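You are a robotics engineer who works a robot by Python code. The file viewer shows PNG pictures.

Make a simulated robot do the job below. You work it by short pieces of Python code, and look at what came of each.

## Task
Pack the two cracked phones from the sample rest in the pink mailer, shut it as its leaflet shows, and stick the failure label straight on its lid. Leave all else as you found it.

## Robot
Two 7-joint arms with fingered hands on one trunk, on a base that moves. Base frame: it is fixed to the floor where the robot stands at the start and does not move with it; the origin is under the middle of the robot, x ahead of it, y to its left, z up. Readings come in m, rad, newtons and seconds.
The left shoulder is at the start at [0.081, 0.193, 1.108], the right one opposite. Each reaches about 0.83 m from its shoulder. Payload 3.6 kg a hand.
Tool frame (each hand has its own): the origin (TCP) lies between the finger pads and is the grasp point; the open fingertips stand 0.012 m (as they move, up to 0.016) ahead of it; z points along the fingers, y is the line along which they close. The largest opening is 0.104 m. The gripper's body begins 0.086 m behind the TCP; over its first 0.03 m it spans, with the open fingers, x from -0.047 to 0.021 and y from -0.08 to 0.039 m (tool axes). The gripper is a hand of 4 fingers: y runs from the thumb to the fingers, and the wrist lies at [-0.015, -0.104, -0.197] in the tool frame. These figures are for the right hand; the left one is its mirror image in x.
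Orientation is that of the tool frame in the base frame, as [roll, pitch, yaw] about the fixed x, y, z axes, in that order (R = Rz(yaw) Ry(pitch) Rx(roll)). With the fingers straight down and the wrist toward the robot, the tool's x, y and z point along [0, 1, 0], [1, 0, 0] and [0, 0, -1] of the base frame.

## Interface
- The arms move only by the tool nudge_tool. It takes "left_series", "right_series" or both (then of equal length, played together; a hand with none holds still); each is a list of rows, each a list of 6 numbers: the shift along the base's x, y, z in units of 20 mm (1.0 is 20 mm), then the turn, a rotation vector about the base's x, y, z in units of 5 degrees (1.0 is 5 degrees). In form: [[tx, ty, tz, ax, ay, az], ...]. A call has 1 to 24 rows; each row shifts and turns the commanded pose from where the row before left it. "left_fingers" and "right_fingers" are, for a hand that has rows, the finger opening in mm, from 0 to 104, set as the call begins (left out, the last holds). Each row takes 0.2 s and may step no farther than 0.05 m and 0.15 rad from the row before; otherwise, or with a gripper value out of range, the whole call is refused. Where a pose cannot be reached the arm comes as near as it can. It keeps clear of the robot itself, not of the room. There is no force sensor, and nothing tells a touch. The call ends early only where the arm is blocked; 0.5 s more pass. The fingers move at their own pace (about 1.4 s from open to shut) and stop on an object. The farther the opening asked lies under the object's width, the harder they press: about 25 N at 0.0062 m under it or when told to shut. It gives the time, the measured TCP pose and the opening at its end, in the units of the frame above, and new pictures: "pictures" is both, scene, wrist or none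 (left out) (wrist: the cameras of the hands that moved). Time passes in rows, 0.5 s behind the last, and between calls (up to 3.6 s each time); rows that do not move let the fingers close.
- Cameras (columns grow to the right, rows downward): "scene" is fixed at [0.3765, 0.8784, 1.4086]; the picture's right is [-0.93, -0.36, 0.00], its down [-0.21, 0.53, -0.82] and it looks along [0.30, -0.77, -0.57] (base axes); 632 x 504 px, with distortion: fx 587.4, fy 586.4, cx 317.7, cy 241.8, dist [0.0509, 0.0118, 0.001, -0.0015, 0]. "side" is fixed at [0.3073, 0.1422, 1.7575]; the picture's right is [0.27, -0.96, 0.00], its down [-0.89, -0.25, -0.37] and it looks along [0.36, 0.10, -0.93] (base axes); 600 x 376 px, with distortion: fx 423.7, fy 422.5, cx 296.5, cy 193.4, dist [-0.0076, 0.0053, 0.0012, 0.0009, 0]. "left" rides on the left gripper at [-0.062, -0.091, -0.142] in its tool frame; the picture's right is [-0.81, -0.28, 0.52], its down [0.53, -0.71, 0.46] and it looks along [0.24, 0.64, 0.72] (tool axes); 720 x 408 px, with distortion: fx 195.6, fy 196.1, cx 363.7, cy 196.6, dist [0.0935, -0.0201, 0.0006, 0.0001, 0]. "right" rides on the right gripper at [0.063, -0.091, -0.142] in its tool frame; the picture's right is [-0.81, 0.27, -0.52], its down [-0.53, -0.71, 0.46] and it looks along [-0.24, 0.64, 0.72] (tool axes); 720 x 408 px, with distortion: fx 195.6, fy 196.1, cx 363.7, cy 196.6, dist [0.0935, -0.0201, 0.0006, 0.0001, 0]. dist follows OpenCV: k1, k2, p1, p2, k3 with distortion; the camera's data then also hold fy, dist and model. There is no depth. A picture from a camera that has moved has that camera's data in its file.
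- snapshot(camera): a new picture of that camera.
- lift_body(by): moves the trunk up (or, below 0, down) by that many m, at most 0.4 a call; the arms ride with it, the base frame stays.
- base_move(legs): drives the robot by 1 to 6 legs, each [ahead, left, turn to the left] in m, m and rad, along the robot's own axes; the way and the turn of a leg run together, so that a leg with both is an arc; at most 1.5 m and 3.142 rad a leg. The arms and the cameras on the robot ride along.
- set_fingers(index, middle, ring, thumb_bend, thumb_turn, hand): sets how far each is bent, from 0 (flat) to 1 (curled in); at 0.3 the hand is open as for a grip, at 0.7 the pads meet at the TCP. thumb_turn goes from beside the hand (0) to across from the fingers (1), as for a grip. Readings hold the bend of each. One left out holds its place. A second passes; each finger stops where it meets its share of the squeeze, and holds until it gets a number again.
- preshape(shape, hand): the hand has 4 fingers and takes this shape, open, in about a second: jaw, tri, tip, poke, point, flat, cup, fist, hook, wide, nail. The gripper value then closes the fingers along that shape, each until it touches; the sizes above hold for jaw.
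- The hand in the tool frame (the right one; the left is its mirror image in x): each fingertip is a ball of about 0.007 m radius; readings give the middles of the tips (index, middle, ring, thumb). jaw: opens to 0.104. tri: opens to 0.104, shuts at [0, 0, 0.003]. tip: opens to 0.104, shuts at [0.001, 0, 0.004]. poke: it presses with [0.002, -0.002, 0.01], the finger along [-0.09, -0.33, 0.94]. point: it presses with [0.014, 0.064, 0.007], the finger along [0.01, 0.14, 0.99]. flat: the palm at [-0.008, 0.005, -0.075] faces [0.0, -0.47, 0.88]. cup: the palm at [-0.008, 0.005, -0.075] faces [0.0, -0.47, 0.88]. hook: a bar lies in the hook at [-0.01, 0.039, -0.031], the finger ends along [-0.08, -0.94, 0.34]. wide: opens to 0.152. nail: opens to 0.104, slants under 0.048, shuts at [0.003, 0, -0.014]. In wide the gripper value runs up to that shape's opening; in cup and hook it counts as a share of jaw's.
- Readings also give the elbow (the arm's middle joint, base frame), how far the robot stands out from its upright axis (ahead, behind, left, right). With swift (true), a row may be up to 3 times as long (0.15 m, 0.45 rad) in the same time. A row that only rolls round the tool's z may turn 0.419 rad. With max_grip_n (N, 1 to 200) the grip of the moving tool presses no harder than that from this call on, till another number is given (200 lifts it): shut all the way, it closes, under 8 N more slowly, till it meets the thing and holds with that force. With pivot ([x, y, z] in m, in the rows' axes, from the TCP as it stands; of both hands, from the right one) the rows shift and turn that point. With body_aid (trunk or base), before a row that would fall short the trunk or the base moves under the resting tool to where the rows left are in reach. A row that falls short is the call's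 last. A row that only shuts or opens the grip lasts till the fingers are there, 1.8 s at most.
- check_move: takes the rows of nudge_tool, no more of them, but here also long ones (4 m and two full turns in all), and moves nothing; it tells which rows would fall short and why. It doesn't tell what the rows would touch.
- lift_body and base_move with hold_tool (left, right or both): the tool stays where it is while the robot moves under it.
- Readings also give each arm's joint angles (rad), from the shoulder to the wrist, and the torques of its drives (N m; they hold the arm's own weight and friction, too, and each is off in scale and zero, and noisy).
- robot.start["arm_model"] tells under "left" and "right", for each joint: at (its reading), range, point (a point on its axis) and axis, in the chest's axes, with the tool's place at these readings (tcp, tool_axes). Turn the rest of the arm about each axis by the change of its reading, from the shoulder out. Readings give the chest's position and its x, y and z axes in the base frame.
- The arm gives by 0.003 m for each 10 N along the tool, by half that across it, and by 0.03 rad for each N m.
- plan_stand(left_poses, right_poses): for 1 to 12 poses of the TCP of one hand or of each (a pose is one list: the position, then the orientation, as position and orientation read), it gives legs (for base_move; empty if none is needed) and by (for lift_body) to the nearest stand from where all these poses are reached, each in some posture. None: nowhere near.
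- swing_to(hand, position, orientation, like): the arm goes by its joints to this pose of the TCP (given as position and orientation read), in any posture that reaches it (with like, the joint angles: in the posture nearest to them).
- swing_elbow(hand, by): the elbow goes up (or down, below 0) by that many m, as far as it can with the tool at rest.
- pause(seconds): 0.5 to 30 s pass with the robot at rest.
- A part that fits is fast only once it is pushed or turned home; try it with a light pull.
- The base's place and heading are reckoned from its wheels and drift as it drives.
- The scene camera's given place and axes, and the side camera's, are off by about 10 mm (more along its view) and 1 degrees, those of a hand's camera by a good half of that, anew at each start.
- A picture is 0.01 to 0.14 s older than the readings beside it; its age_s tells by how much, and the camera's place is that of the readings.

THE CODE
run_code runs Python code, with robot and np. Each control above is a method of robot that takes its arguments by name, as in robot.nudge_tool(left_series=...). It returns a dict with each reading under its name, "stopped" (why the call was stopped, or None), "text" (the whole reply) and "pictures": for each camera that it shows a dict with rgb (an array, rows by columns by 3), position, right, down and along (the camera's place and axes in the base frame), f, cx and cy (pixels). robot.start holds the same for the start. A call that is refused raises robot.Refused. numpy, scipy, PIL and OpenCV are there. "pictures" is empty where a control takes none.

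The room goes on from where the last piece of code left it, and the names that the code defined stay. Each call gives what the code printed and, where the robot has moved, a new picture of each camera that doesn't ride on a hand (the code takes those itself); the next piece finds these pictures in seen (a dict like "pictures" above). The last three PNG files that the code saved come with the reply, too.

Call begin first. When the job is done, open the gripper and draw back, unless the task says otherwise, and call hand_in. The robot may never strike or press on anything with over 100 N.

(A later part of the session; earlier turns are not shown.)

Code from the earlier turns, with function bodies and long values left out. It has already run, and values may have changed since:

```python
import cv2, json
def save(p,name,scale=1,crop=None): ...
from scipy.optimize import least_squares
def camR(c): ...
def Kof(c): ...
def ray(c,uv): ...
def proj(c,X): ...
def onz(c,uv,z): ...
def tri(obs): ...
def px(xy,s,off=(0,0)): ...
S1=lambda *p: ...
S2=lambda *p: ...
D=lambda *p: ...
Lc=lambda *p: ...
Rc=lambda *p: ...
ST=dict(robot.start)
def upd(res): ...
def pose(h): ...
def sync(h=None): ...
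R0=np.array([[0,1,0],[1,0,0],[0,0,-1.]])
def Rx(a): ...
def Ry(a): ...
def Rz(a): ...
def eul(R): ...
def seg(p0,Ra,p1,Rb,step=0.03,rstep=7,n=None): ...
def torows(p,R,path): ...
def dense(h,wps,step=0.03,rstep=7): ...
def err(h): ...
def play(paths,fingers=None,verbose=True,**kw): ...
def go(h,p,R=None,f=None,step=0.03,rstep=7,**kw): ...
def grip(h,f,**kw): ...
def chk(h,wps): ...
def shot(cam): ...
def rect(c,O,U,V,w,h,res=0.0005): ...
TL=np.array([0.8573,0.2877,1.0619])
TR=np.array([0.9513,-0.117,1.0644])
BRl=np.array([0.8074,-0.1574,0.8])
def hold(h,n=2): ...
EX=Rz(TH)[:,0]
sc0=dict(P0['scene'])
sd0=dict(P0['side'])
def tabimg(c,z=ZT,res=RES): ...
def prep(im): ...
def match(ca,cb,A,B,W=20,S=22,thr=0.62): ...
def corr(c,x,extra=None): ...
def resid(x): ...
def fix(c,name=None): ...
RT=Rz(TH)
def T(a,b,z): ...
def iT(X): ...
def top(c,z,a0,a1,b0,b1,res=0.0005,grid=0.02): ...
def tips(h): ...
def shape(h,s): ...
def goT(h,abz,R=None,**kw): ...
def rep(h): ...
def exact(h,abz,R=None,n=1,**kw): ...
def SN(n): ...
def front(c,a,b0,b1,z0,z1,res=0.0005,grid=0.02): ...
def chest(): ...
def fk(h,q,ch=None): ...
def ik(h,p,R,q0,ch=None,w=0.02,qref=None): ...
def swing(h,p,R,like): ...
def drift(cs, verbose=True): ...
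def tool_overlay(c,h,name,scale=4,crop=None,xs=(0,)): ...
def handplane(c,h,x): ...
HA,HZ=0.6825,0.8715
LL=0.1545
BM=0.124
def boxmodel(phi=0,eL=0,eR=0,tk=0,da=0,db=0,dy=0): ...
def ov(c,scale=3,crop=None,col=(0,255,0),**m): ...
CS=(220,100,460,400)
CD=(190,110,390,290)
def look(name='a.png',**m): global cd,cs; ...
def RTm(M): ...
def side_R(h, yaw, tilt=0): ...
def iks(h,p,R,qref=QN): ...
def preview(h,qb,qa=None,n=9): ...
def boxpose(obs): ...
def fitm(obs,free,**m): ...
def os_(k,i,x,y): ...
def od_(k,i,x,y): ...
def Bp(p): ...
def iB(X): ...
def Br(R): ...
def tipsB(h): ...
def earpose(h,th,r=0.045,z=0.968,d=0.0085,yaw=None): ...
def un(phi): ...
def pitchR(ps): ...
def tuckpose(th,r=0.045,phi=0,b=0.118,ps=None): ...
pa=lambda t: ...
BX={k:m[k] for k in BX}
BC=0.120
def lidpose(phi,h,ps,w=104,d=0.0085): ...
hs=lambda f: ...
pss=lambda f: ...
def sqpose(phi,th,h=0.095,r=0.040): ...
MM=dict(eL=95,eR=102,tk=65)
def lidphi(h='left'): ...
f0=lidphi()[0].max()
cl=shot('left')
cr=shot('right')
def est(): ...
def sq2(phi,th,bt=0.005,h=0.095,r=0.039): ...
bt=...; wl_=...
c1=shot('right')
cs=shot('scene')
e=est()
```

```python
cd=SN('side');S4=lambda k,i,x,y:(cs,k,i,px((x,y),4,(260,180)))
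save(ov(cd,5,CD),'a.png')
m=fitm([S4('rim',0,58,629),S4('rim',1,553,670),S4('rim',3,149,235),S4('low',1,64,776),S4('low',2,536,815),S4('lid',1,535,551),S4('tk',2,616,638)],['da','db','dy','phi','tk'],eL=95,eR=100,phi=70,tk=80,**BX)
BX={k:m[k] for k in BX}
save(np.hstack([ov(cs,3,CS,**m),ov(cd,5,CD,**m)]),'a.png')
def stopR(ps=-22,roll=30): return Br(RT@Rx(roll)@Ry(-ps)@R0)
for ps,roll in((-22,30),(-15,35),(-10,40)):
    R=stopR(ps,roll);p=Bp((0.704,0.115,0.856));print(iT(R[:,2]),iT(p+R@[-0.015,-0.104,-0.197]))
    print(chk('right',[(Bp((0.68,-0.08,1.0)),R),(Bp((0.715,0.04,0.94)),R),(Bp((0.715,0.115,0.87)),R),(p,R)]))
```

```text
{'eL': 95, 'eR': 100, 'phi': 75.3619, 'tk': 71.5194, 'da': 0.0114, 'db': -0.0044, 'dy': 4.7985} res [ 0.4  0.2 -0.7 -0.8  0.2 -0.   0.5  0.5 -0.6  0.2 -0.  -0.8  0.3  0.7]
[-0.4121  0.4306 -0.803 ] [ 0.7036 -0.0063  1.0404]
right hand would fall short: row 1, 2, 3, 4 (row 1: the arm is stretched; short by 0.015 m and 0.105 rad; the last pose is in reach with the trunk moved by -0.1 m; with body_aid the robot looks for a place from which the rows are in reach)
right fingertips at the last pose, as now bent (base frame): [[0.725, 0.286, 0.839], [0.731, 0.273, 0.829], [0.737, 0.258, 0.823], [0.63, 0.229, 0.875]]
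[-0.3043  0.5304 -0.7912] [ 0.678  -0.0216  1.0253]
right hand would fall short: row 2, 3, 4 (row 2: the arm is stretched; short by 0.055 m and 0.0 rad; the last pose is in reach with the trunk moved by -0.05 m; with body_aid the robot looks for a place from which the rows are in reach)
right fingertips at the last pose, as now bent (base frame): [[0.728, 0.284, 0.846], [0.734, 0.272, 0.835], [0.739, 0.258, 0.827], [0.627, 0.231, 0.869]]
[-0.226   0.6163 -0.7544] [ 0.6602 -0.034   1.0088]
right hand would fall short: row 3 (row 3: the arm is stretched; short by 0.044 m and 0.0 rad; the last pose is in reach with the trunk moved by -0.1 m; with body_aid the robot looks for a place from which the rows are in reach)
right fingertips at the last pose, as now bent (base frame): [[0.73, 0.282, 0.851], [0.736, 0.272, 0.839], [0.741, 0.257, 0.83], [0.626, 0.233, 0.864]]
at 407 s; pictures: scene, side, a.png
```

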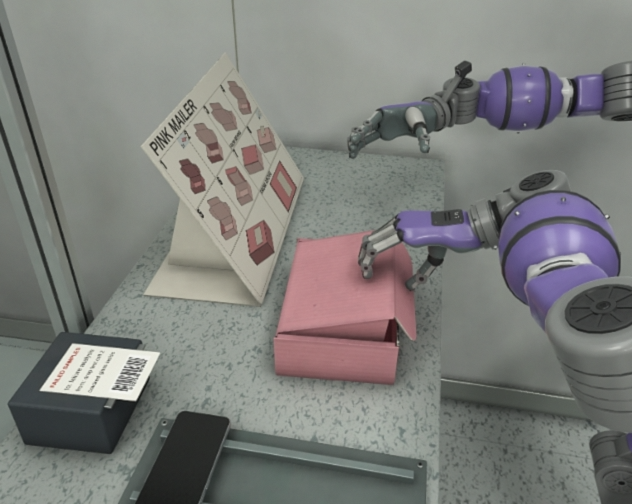

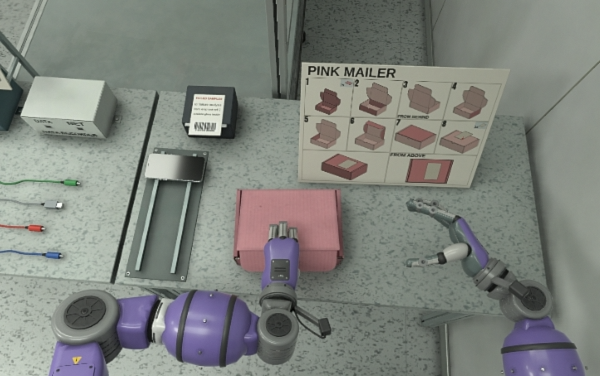

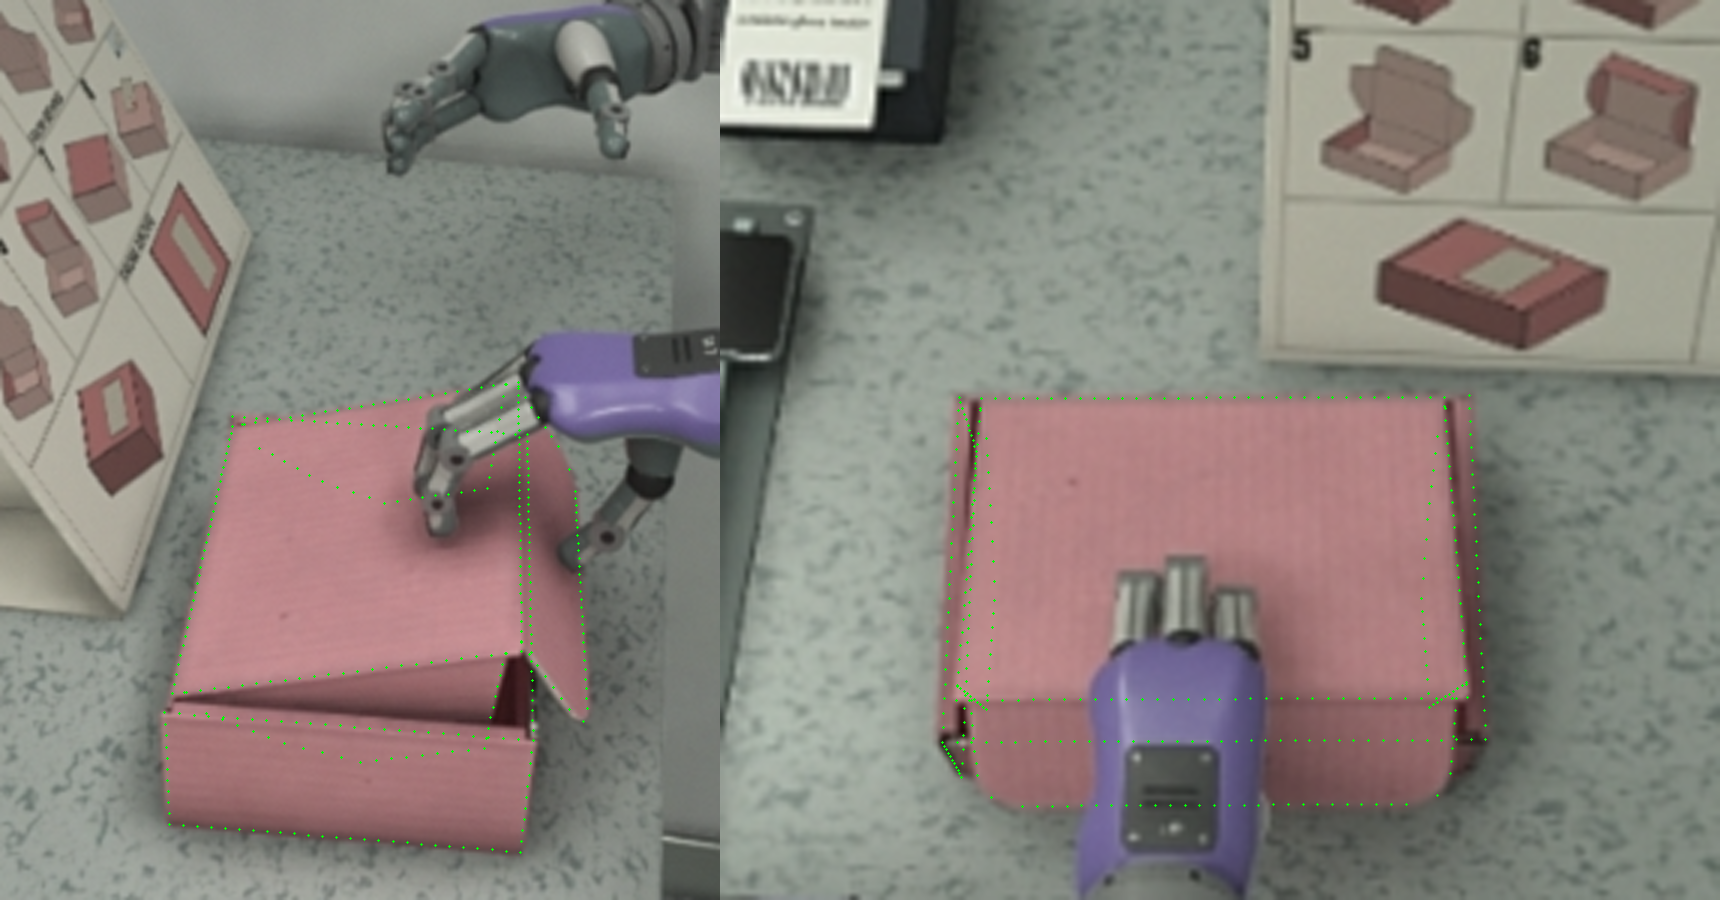

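```python
print(tipsB('left'),lidphi())
grip('left',66,verbose=False)
play({'left':dense('left',[lidpose(70,0.114,8,66)],step=0.005,rstep=4)},verbose=False)
play({'left':dense('left',[lidpose(62,0.112,-3,90)],step=0.005,rstep=4)},{'left':90},verbose=False)
play({'left':dense('left',[lidpose(48,0.11,-10,90)],step=0.006,rstep=4)})
go('left',Bp((0.54,0.14,1.06)),pitchR(5),step=0.015)
look(phi=55,eL=95,eR=100,tk=66,**BX)
```

```text
[[0.5707 0.1141 0.9119]
 [0.5699 0.131  0.9117]
 [0.5688 0.1474 0.9166]
 [0.5064 0.1216 0.8832]] (array([74.3, 74.4, 72.3]), array([0.1188, 0.1196, 0.1223]))
left t 414.5 p [0.5343 0.2212 0.9647] err [-0.7  0.5  0.3] [-0.3  0.3 -0. ] w 0.0909
left t 416.3 p [0.5122 0.237  1.0601] err [-1.9  1.5  0.1] [-0.2  0.  -0.1] w 0.0909
at 417 s; pictures: scene, side, a.png
```

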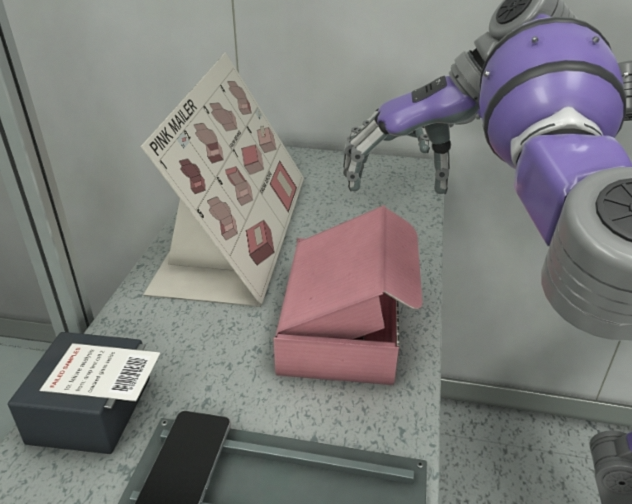

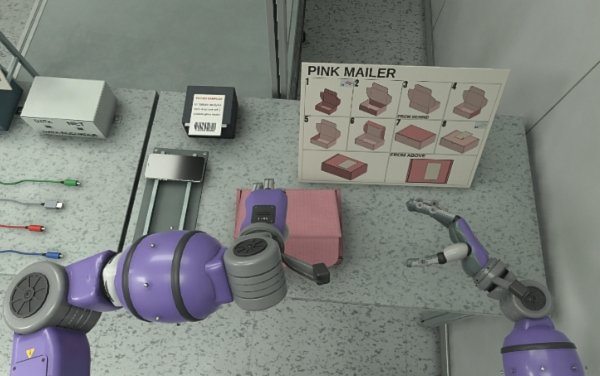

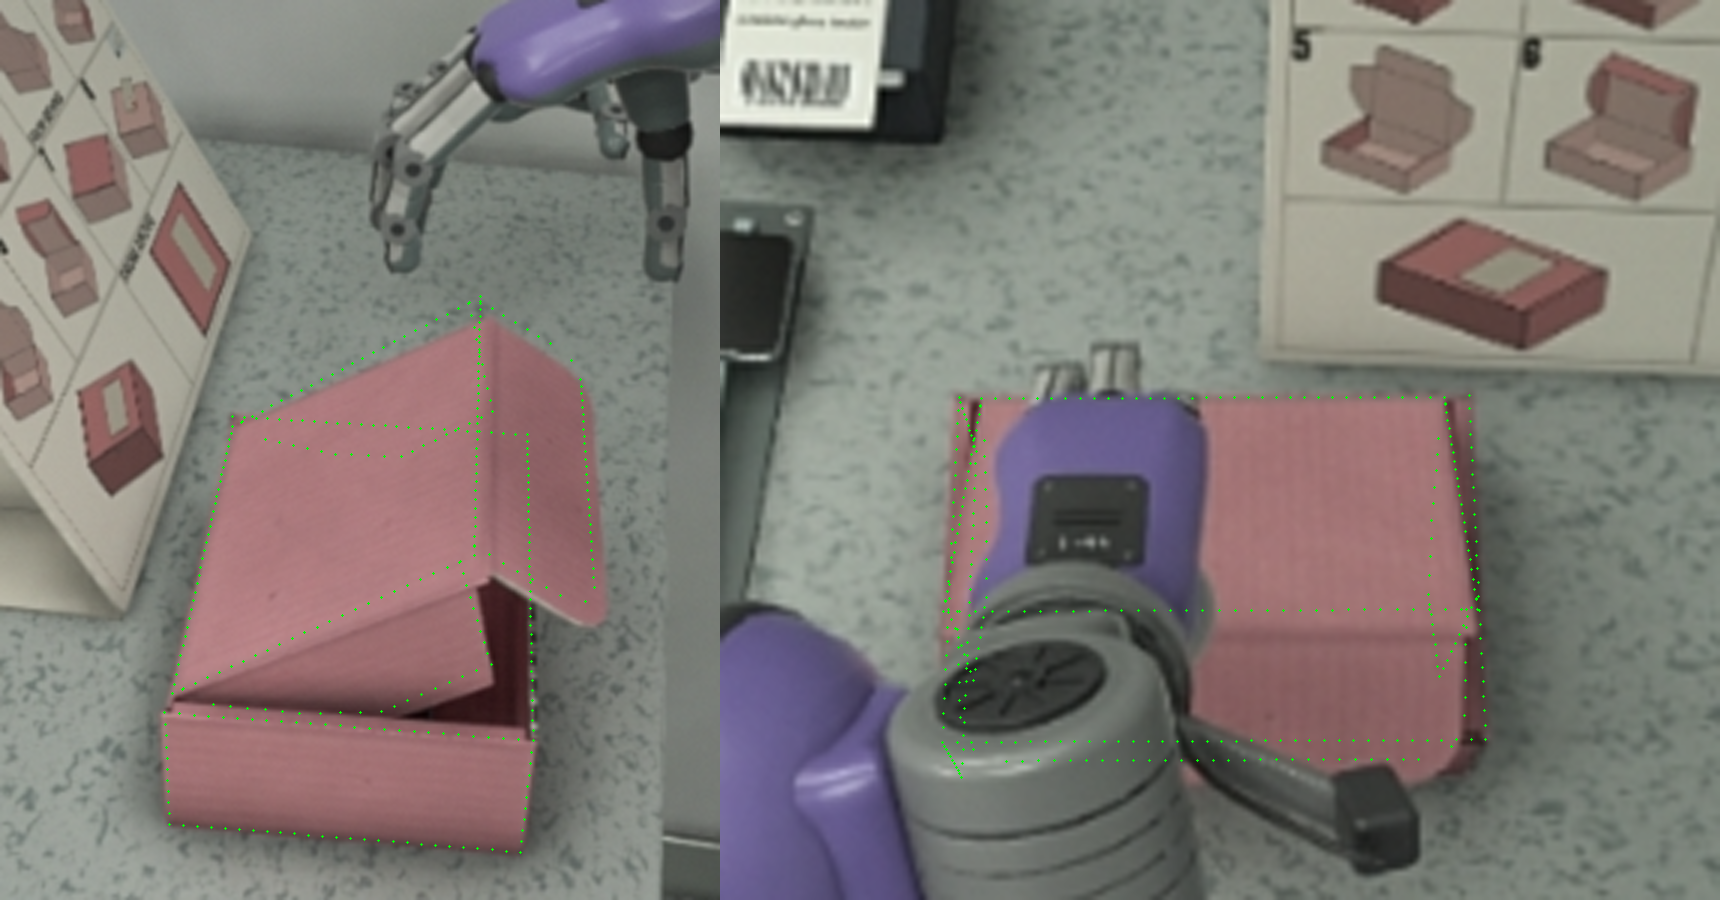

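```python
go('left',Bp((0.50,0.20,1.08)),pitchR(10),step=0.02)
res=upd(robot.lift_body(by=-0.06));print(res['stopped'],ST['chest position']);sync()
res=upd(robot.base_move(legs=[[0.05,0,0]]));print(res['stopped'],ST['robot x, y, heading']);sync()
rep('left');rep('right')
ca=shot('left');cb=shot('right');G=drift([ca,cb])
R=stopR(-18,32);p=Bp((0.704,0.115,0.856))
print(chk('right',[(Bp((0.68,-0.08,0.98)),R),(Bp((0.715,0.04,0.93)),R),(Bp((0.715,0.115,0.87)),R),(p,R)]))
print(iT(TL),iT(TR),iT(BRl),iT(onz(fix(sd0),(298,182),0.801)))
MM=dict(eL=95,eR=100,tk=63)
save(ov(ca,2,phi=60,**MM,**BX),'a.png');save(ov(cb,2,phi=60,**MM,**BX),'b.png')
```

```text
left t 420.2 p [0.4571 0.2816 1.0789] err [-1.9 -0.4 -1.1] [-0.3  0.3 -0.2] w 0.0909
None [0.0597, 0.134, 1.1556]
None [0.0517, 0.1316, 0.206]
left t 422.9 T [0.5544 0.1865 1.018 ] errT [0. 0. 0.] [0. 0. 0.] w 0.0909 elbowT [0.418 0.455 1.073]
right t 422.9 T [ 0.6257 -0.1205  0.9274] errT [0. 0. 0.] [0. 0. 0.] w 0.0949 elbowT [ 0.225 -0.266  0.914]
left 351 median shift world->reported (T axes, mm) [0.3769 0.7319 0.    ]
right 42 median shift world->reported (T axes, mm) [-1.2772 -1.3934  0.    ]
fit [0.0002 0.0003 0.02  ] 0.532676307272717
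every row is in reach
right fingertips at the last pose, as now bent (base frame): [[0.724, 0.287, 0.843], [0.731, 0.275, 0.832], [0.736, 0.26, 0.825], [0.626, 0.232, 0.872]]
[0.8971 0.1141 1.0619] [ 0.9099 -0.3011  1.0644] [ 0.7609 -0.3126  0.8   ] [0.7432 0.1067 0.801 ]
at 425 s; pictures: scene, side, a.png, b.png
```

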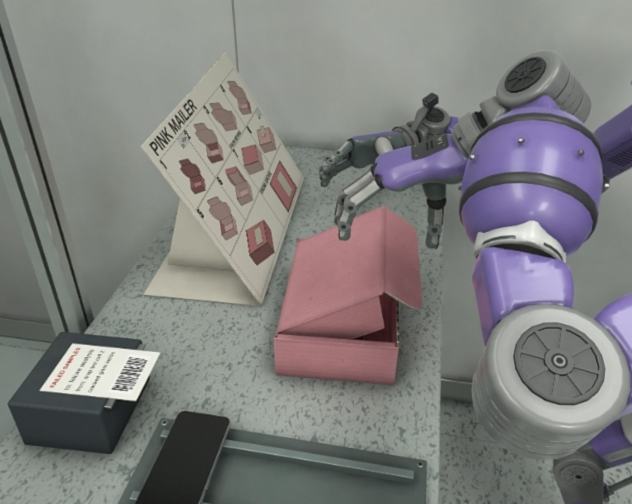

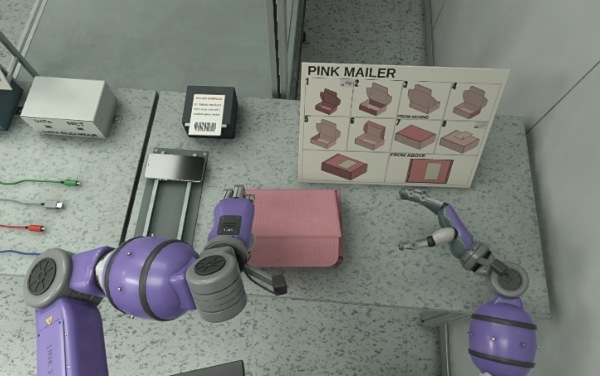

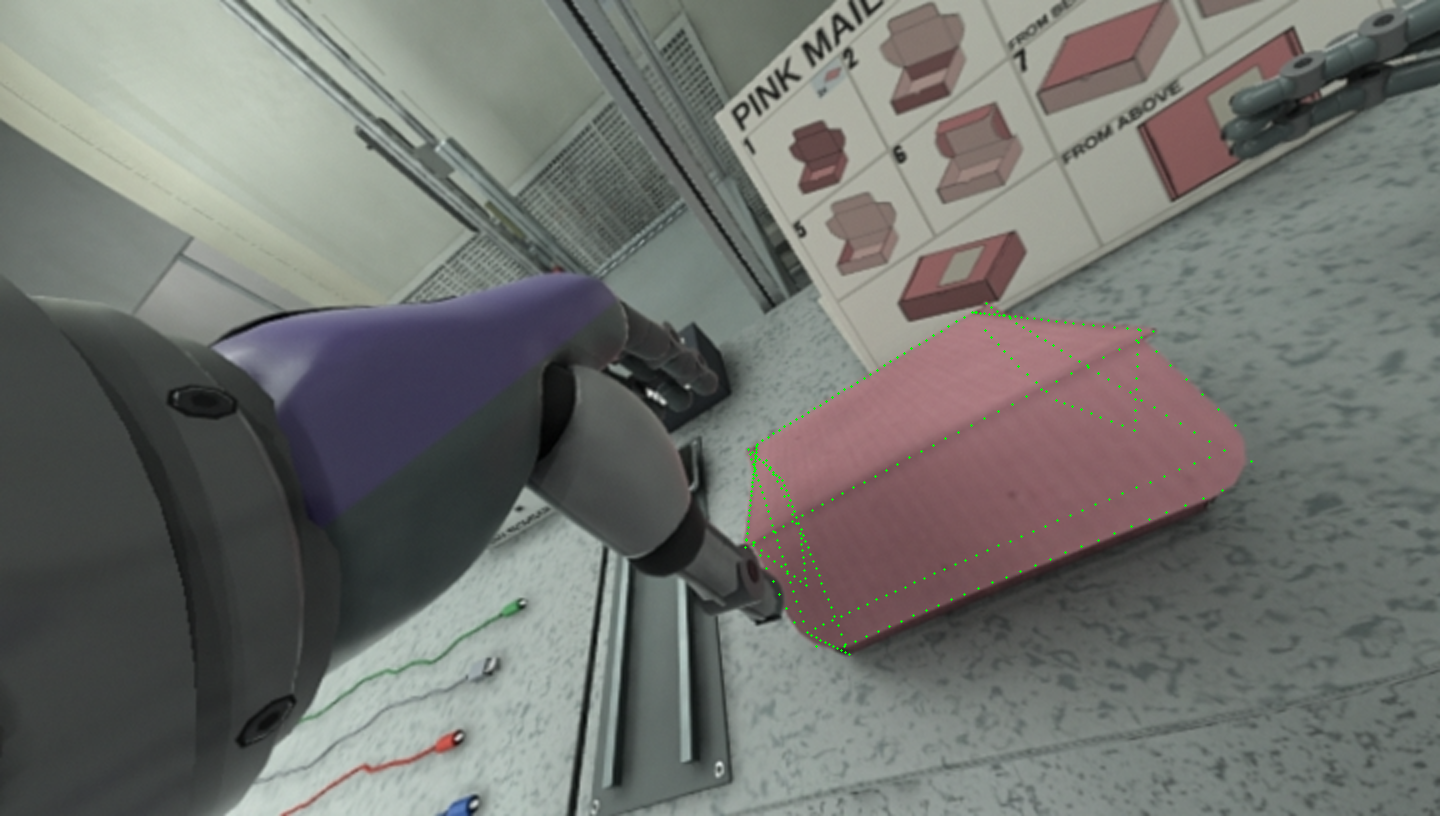

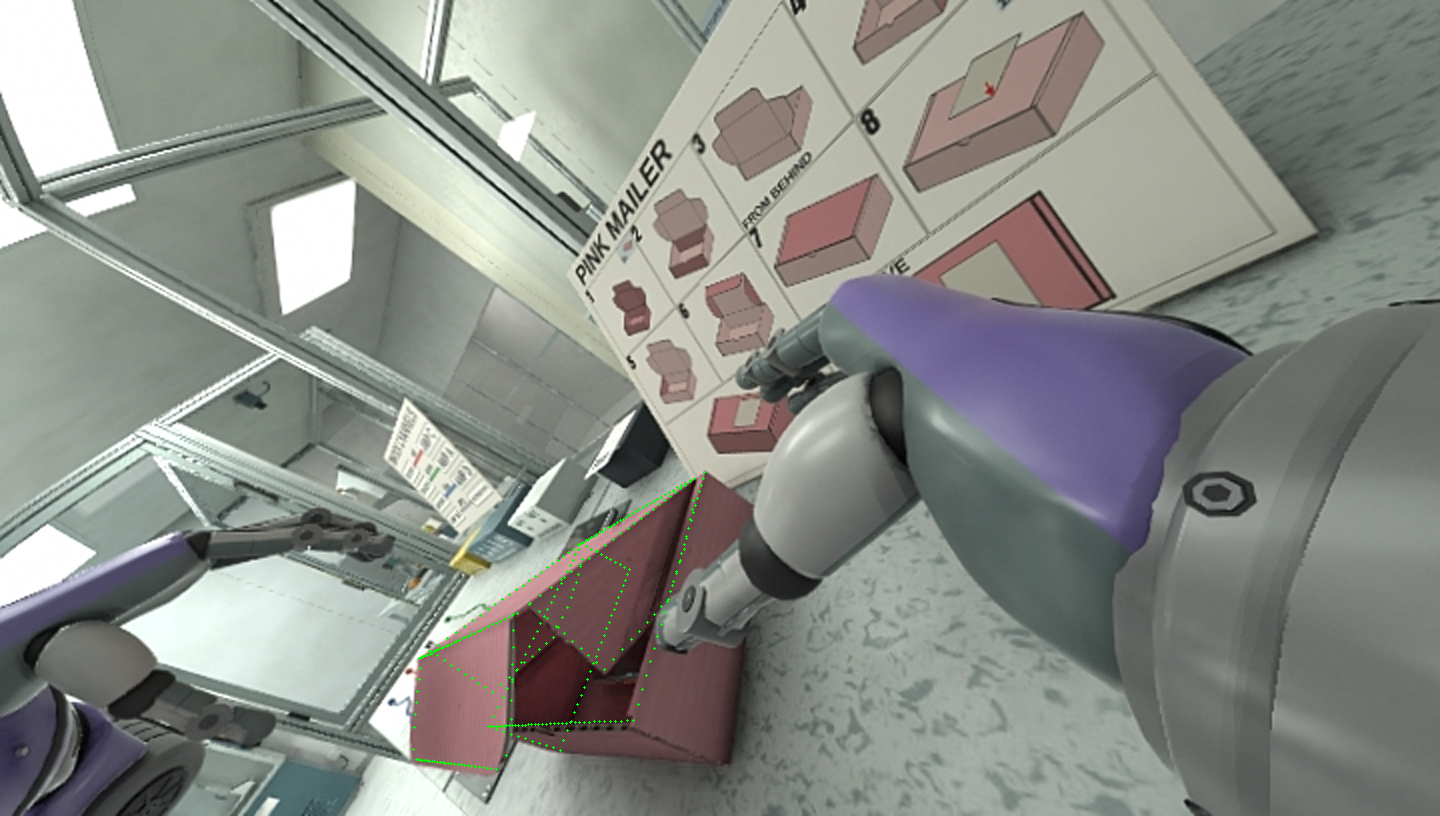

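```python
def spheres(h,p,R,w=0):
    o=w/2000;S=[]
    for x in(0.006,-0.011,-0.028):
        S+=[(x,0.007+o,0.004,.007),(x,0.016+0.88*o,-0.011,.008),(x,0.026+0.7*o,-0.033,.009),(x,0.026+0.35*o,-0.054,.009),(x,0.026,-0.075,.013)]
    for x in(0.010,-0.034): S+=[(x,0.02,-0.082,.013),(x,-0.01,-0.10,.014),(x,-0.04,-0.12,.016)]
    S+=[(-0.015,-0.064,-0.142,.04),(-0.015,-0.104,-0.197,.052),(0.064,-0.095,-0.147,.024)]
    S+=[(0,-0.007-o,0.003,.007),(0,-0.016-0.85*o,-0.014,.009),(0.003,-0.032-0.4*o,-0.048,.012),(0.005,-0.035-0.2*o,-0.07,.017)]
    S=np.array(S)
    if h=='left':S[:,0]*=-1
    return p+S[:,:3]@R.T,S[:,3]
LF0=T(0.7432,0.1067,0.801);nl=np.cross(T(0.7609,-0.3126,0.8)-LF0,T(0.8971,0.1141,1.0619)-LF0);nl/=np.linalg.norm(nl);nl*=-np.sign(nl@EX)
def cl_leaf(h,p,R,w=0):
    c,r=spheres(h,p,R,w);return round(float(((c-LF0)@nl-r).min()),3)
def cl_lid(h,p,R,phi,w=0):
    c,r=spheres(h,p,R,w);q=iB(c);u,n=un(phi);v=q-[HA,0,HZ];hh=np.clip(v@u,0,LL);bb=np.clip(q[:,1],0.008,0.239)
    d1=np.linalg.norm(q-(np.array([HA,0,HZ])+hh[:,None]*u+bb[:,None]*[0,1,0]),axis=1)-r-0.0015
    d2=np.linalg.norm(q-np.clip(q,[0.525,0.008,0.8],[0.684,0.239,0.87]),axis=1)-r
    d=np.minimum(d1,d2);i=d.argmin();return round(float(d[i]),4),int(i)
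def cl_hh(A,B):
    (c1,r1),(c2,r2)=A,B;D=np.linalg.norm(c1[:,None]-c2[None],axis=2)-r1[:,None]-r2[None];i=np.unravel_index(D.argmin(),D.shape);return round(float(D[i]),3),tuple(map(int,i))
for ps,roll,a,z in((-3,20,0.709,0.864),(-5,25,0.703,0.862),(-12,45,0.701,0.858),(-18,45,0.70,0.858)):
    R=stopR(ps,roll);p=Bp((a,0.128,z));pl_,Rl_,w,_=sqpose(58,65)
    print(ps,roll,'leaf',cl_leaf('right',p,R),'lid',cl_lid('right',p,R,58),'hands',cl_hh(spheres('right',p,R),spheres('left',pl_,Rl_,w)),cl_hh(spheres('right',p,R),spheres('left',*pose('left'),90)))
R=stopR(-3,22)
wp=[(Bp((0.65,-0.10,0.98)),stopR(0,35)),(Bp((0.70,0.03,0.96)),R),(Bp((0.709,0.11,0.91)),R),(Bp((0.709,0.128,0.864)),R)]
print([(cl_leaf('right',*q),cl_lid('right',*q,58)) for q in dense('right',wp)]);print(chk('right',wp))
```

```text
-3 20 leaf 0.027 lid (0.0025, 25) hands (-0.003, (23, 9)) (0.026, (23, 1))
-5 25 leaf 0.028 lid (-0.0032, 25) hands (-0.002, (23, 4)) (0.04, (23, 1))
-12 45 leaf 0.017 lid (-0.0047, 25) hands (0.035, (23, 15)) (0.106, (23, 0))
-18 45 leaf 0.012 lid (-0.0039, 25) hands (0.05, (23, 4)) (0.115, (23, 1))
[(0.133, (0.1098, 24)), (0.131, (0.1088, 24)), (0.13, (0.1088, 24)), (0.129, (0.1098, 24)), (0.128, (0.1117, 24)), (0.127, (0.1145, 24)), (0.126, (0.1182, 24)), (0.117, (0.0987, 24)), (0.108, (0.0825, 24)), (0.098, (0.0715, 24)), (0.089, (0.0681, 24)), (0.08, (0.0671, 10)), (0.072, (0.0577, 10)), (0.065, (0.0483, 10)), (0.057, (0.0394, 10)), (0.049, (0.0323, 24)), (0.038, (0.0148, 24)), (0.027, (0.0024, 25))]
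every row is in reach
right fingertips at the last pose, as now bent (base frame): [[0.731, 0.294, 0.861], [0.739, 0.28, 0.854], [0.743, 0.264, 0.85], [0.623, 0.254, 0.867]]
at 427 s; pictures: scene, side
```

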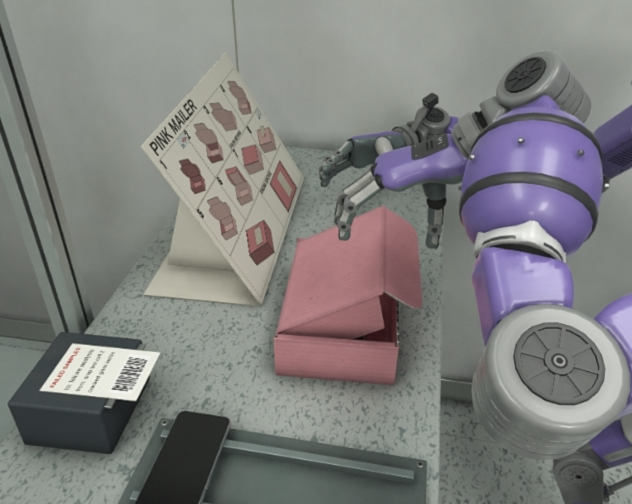

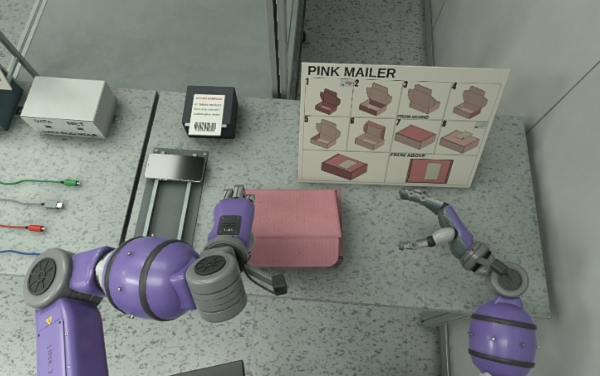

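```python
R=stopR(-4,30)
wp=[(Bp((0.65,-0.10,0.98)),stopR(0,35)),(Bp((0.70,0.03,0.96)),R),(Bp((0.710,0.11,0.91)),R),(Bp((0.711,0.131,0.864)),R)]
print([(cl_leaf('right',*q),cl_lid('right',*q,59)) for q in wp],chk('right',wp))
play({'right':dense('right',wp[:2],step=0.015,rstep=4)},{'right':0},max_grip_n=16);rep('right')
play({'right':dense('right',wp[2:3],step=0.012)});rep('right');print(tipsB('right'),ST['right_joint angles'])
look(phi=60,**MM,**BX);save(ov(shot('left'),2,phi=60,**MM,**BX),'b.png')
```

```text
[(0.126, (0.1191, 24)), (0.076, (0.0645, 10)), (0.045, (0.0314, 10)), (0.022, (0.0041, 25))] every row is in reach
right fingertips at the last pose, as now bent (base frame): [[0.732, 0.298, 0.862], [0.739, 0.286, 0.852], [0.744, 0.27, 0.846], [0.624, 0.256, 0.868]]
right t 434.0 p [0.6961 0.1746 0.9616] err [-2.2  0.5  1.6] [ 0.5 -0.  -0.1] w 0.0183
right t 434.0 T [0.7168 0.0348 0.9616] errT [-2.1  0.9  1.6] [ 0.5 -0.1 -0.1] w 0.0183 elbowT [ 0.401 -0.209  1.014]
right t 436.2 p [0.6838 0.2546 0.9096] err [-2.   0.8 -0.4] [ 0.5 -0.  -0.1] w 0.0
right t 436.2 T [0.7204 0.1157 0.9096] errT [-1.8  1.2 -0.4] [ 0.5 -0.1 -0.1] w 0.0 elbowT [ 0.411 -0.162  0.996]
[[0.7247 0.1198 0.9085]
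 [0.7131 0.1038 0.9011]
 [0.7116 0.0869 0.895 ]
 [0.7033 0.1135 0.9068]] [1.489, 0.358, -0.764, 1.396, 0.923, -1.175, 0.749]
at 436 s; pictures: scene, side, a.png, b.png
```

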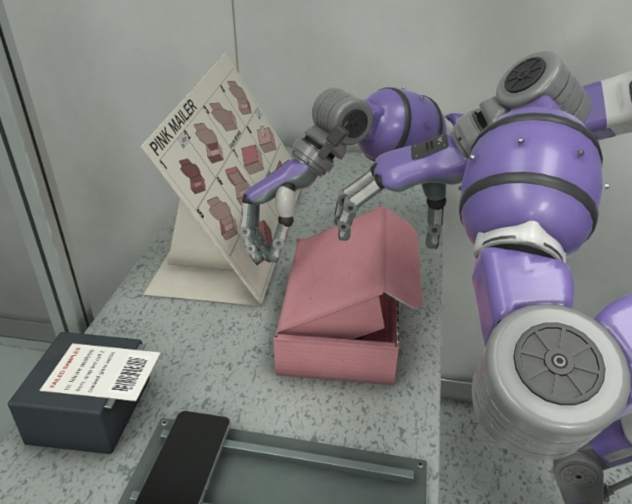

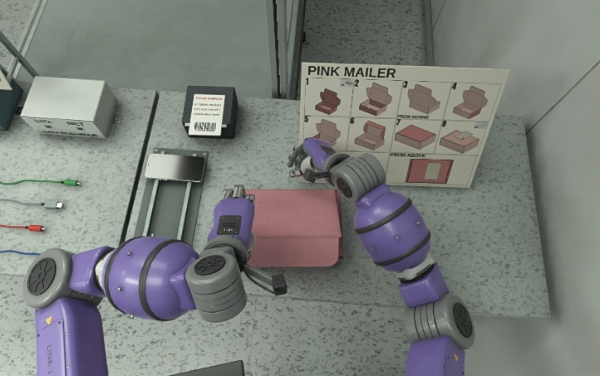

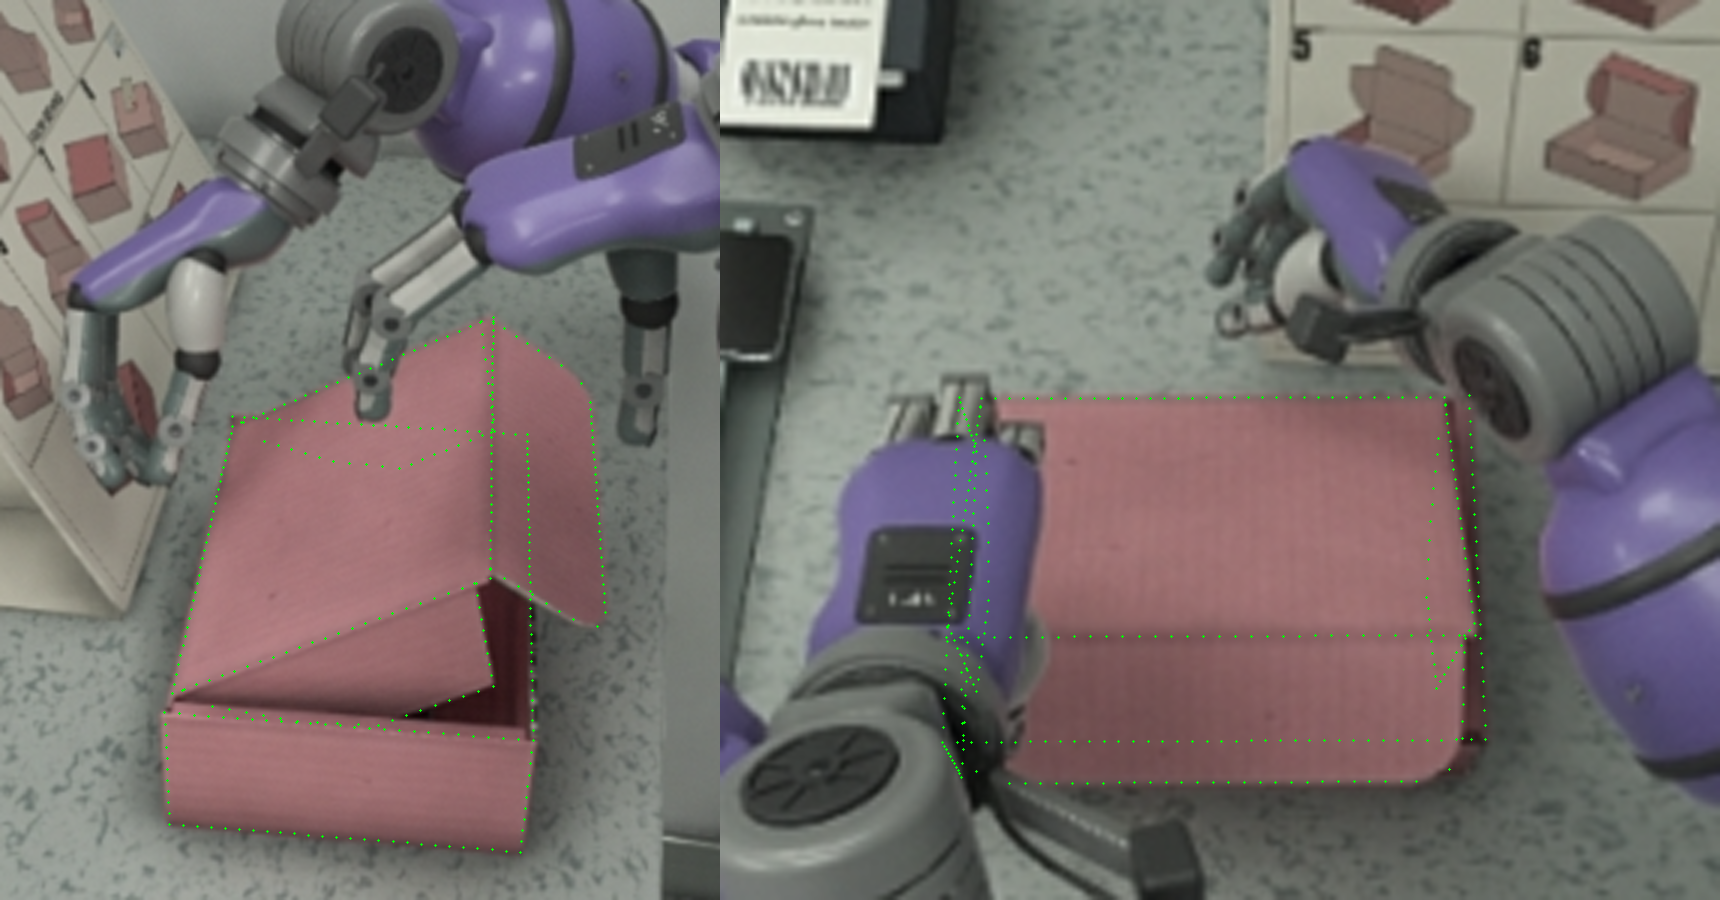

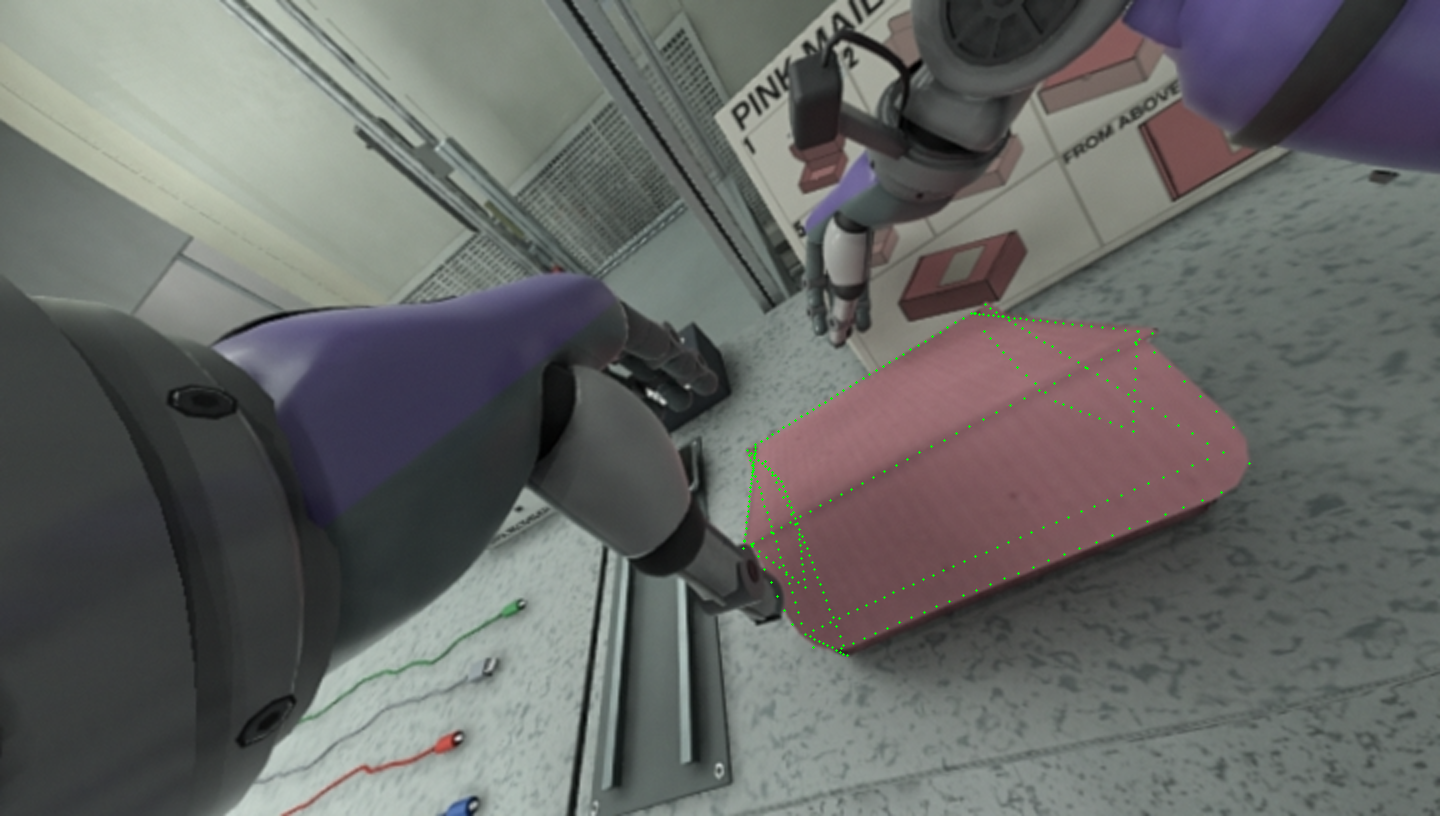

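```python
go('right',Bp((0.710,0.131,0.863)),R,step=0.008);print(tipsB('right'))
go('right',Bp((0.689,0.131,0.863)),R,step=0.004);print(tipsB('right'))
R2=stopR(-10,44)
go('right',Bp((0.684,0.133,0.861)),R2,step=0.004,rstep=2);print(tipsB('right'),iT(ST['right_elbow']))
BXo=dict(BX);BXt=dict(BX);BXt['da']-=0.018;BXt['db']-=0.0015
look(phi=60,**MM,**BXt);cl=shot('left');save(ov(cl,2,phi=60,**MM,**BXt),'b.png')
```

```text
right t 438.1 p [0.6791 0.2749 0.8645] err [-0.8  1.   1.5] [0.4 0.  0. ] w 0.0
[[0.7174 0.1385 0.8628]
 [0.7114 0.1247 0.8563]
 [0.7128 0.1077 0.8499]
 [0.7096 0.1331 0.8631]]
right t 439.6 p [0.6597 0.2686 0.8656] err [-0.1  0.5  2.6] [ 0.3 -0.  -0.2] w 0.0
[[0.6967 0.1388 0.8651]
 [0.691  0.124  0.8574]
 [0.6923 0.107  0.851 ]
 [0.6903 0.1327 0.8638]]
right t 441.7 p [0.654  0.2691 0.8616] err [-0.4  0.4  0.6] [-0.1 -0.  -0. ] w 0.0
[[0.6909 0.1413 0.8623]
 [0.6853 0.1283 0.8517]
 [0.687  0.1134 0.8414]
 [0.6846 0.134  0.8608]] [ 0.3852 -0.1558  0.9564]
at 442 s; pictures: scene, side, a.png, b.png
```

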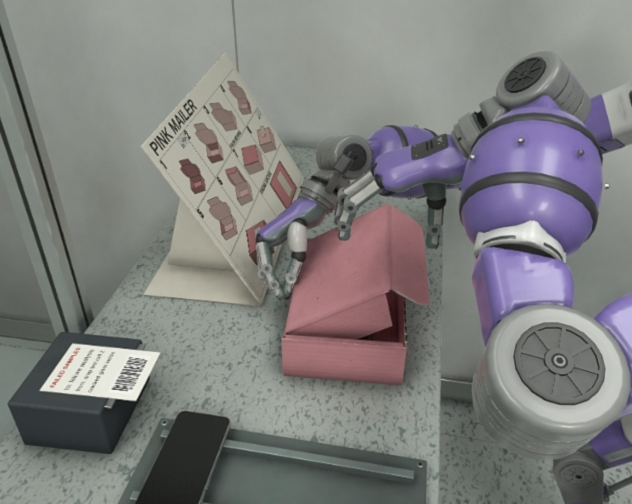

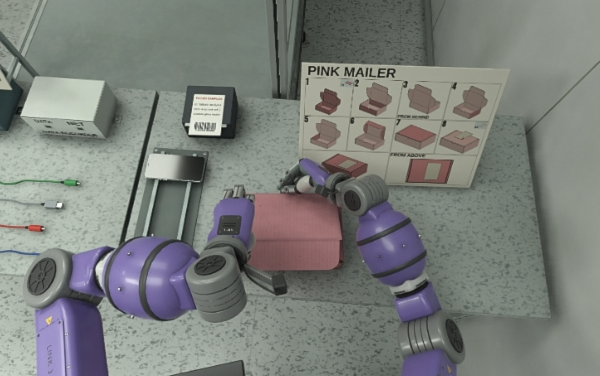

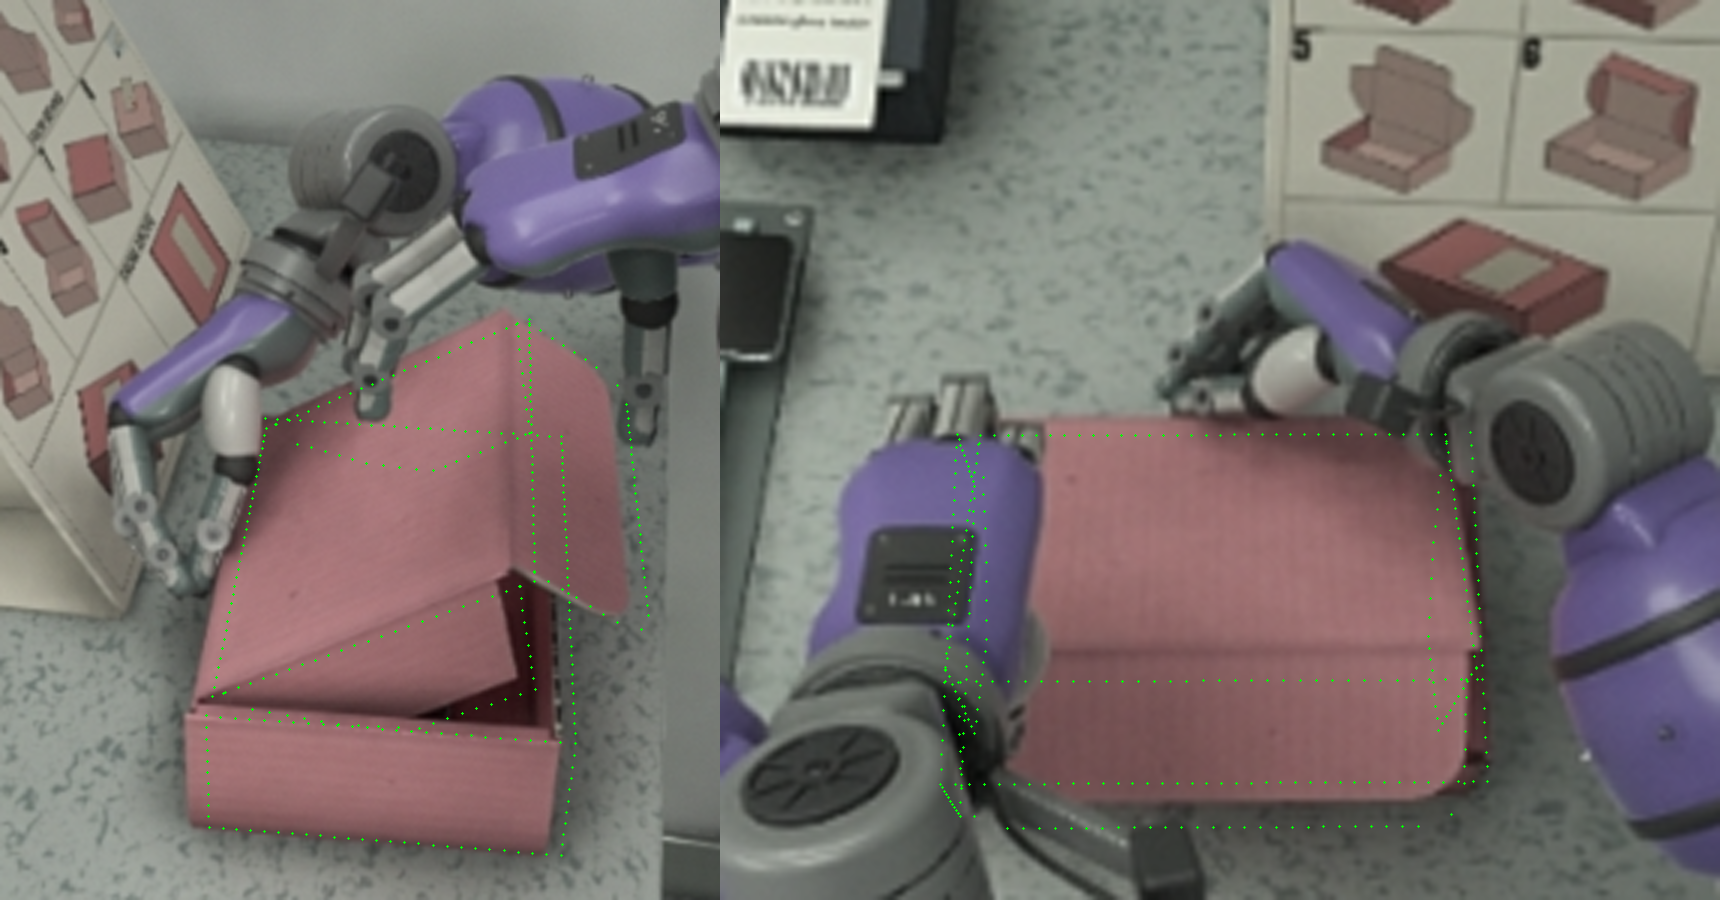

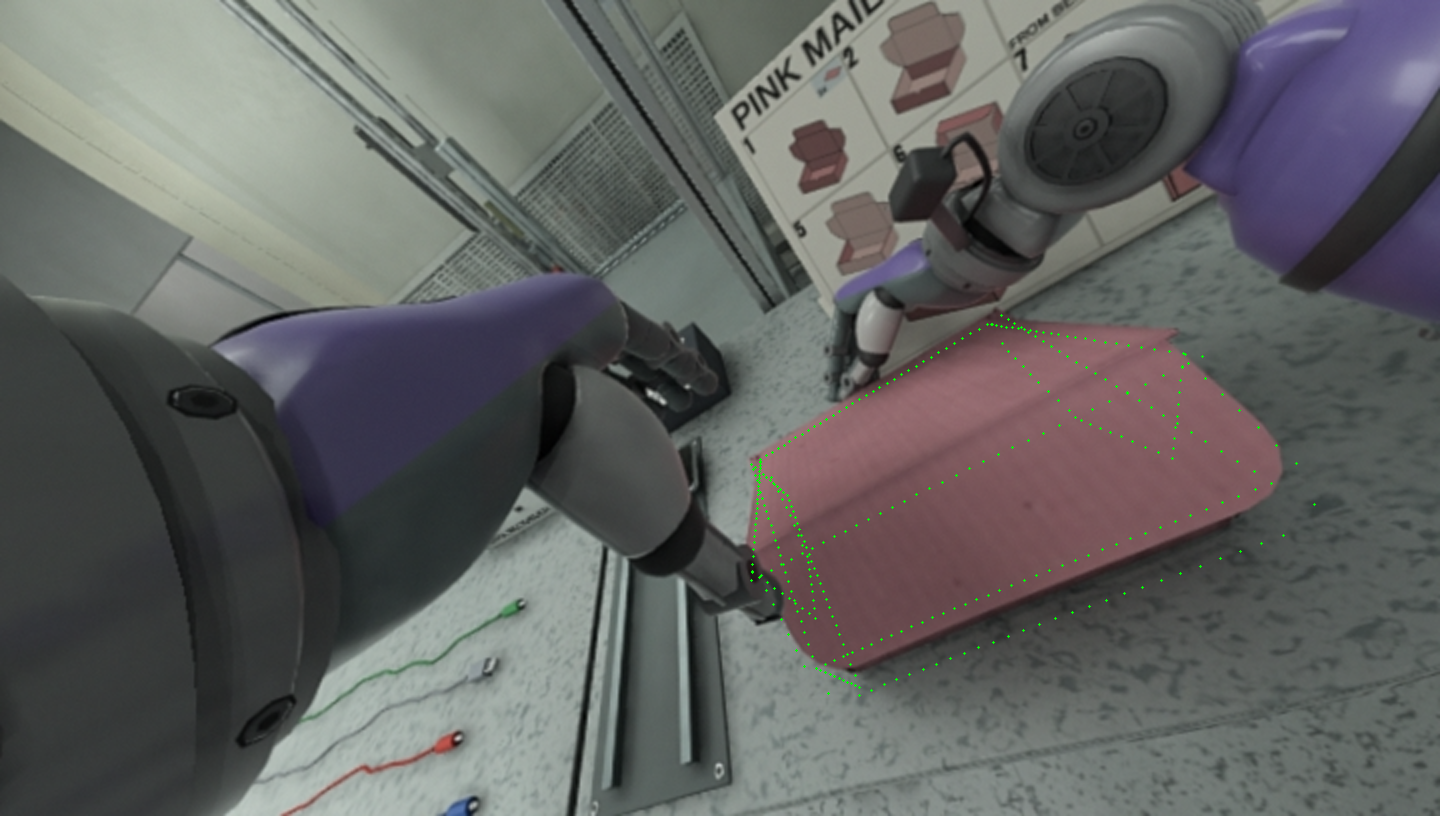

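```python
from scipy.ndimage import map_coordinates
def track(c,m0=None,verbose=True):
    c=fix(c);im=c['rgb'].astype(np.float32);pk=cv2.GaussianBlur((im[...,0]-im[...,1])/(im.sum(2)+20),(0,0),0.7)
    m=dict(m0 or BX);C=np.array([0.6045,BM,0])
    E=[([0.684,0.239,0.806],[0.684,0.239,0.864]),([0.675,0.239,0.801],[0.535,0.239,0.801]),([0.525,0.239,0.806],[0.525,0.239,0.845]),([0.684,0.232,0.8705],[0.684,0.17,0.8705])][:3]
    Pm=np.concatenate([np.linspace(a,b,14) for a,b in E]);Dm=np.concatenate([[np.array(b)-a]*14 for a,b in E])
    W=lambda P,x:((P-C)@Rz(x[2]).T+C+[x[0],x[1],0])@RT.T
    x=np.array([m['da'],m['db'],m['dy']]);ctr=np.array([[0.6045,0.239,0.835]])
    for rng in(14,6,3):
        uv=proj(c,W(Pm,x));t=proj(c,W(Pm+0.01*Dm,x))-uv;t/=np.linalg.norm(t,axis=1)[:,None];nn=np.c_[t[:,1],-t[:,0]]
        nn*=np.sign(((uv-proj(c,W(ctr,x)))*nn).sum(1))[:,None];s=np.arange(-rng,rng+.01,0.1)
        pr=map_coordinates(pk,[uv[:,1,None]+nn[:,1,None]*s,uv[:,0,None]+nn[:,0,None]*s],order=3);g=-np.gradient(pr,axis=1)
        tg=uv+nn*s[g.argmax(1)][:,None];ok=g.max(1)>0.002
        f=lambda y:((proj(c,W(Pm,y*[.001,.001,1]))-tg)*nn).sum(1)[ok]
        r=least_squares(f,x*[1000,1000,1],loss='soft_l1',f_scale=0.3);x=r.x*[.001,.001,1]
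    out=dict(da=round(x[0],4),db=round(x[1],4),dy=round(x[2],2));out={k:float(v) for k,v in out.items()}
    if verbose: print(out,'n',ok.sum(),'rms',round(float(np.median(abs(r.fun))),2))
    return out
OFF=track(sc0,dict(da=0,db=0,dy=0))
t1=track(cs,BXt)
def trk(c=None):
    t=track(c or shot('scene'),{k:BX[k]+OFF[k] for k in BX},verbose=False);BX.update({k:round(t[k]-OFF[k],4) for k in BX});return dict(BX)
BX.update(BXt);print(trk(cs))
save(np.hstack([ov(cs,3,CS,phi=58.5,**MM,**BX),ov(cd,5,CD,phi=58.5,**MM,**BX)]),'a.png');save(ov(cl,2,phi=58.5,**MM,**BX),'b.png')
```

```text
{'da': 0.0008, 'db': 0.0014, 'dy': 0.67} n 42 rms 0.79
{'da': 0.0013, 'db': -0.004, 'dy': 5.02} n 42 rms 1.28
{'da': 0.0005, 'db': -0.0054, 'dy': 4.36}
at 442 s; pictures: a.png, b.png
```

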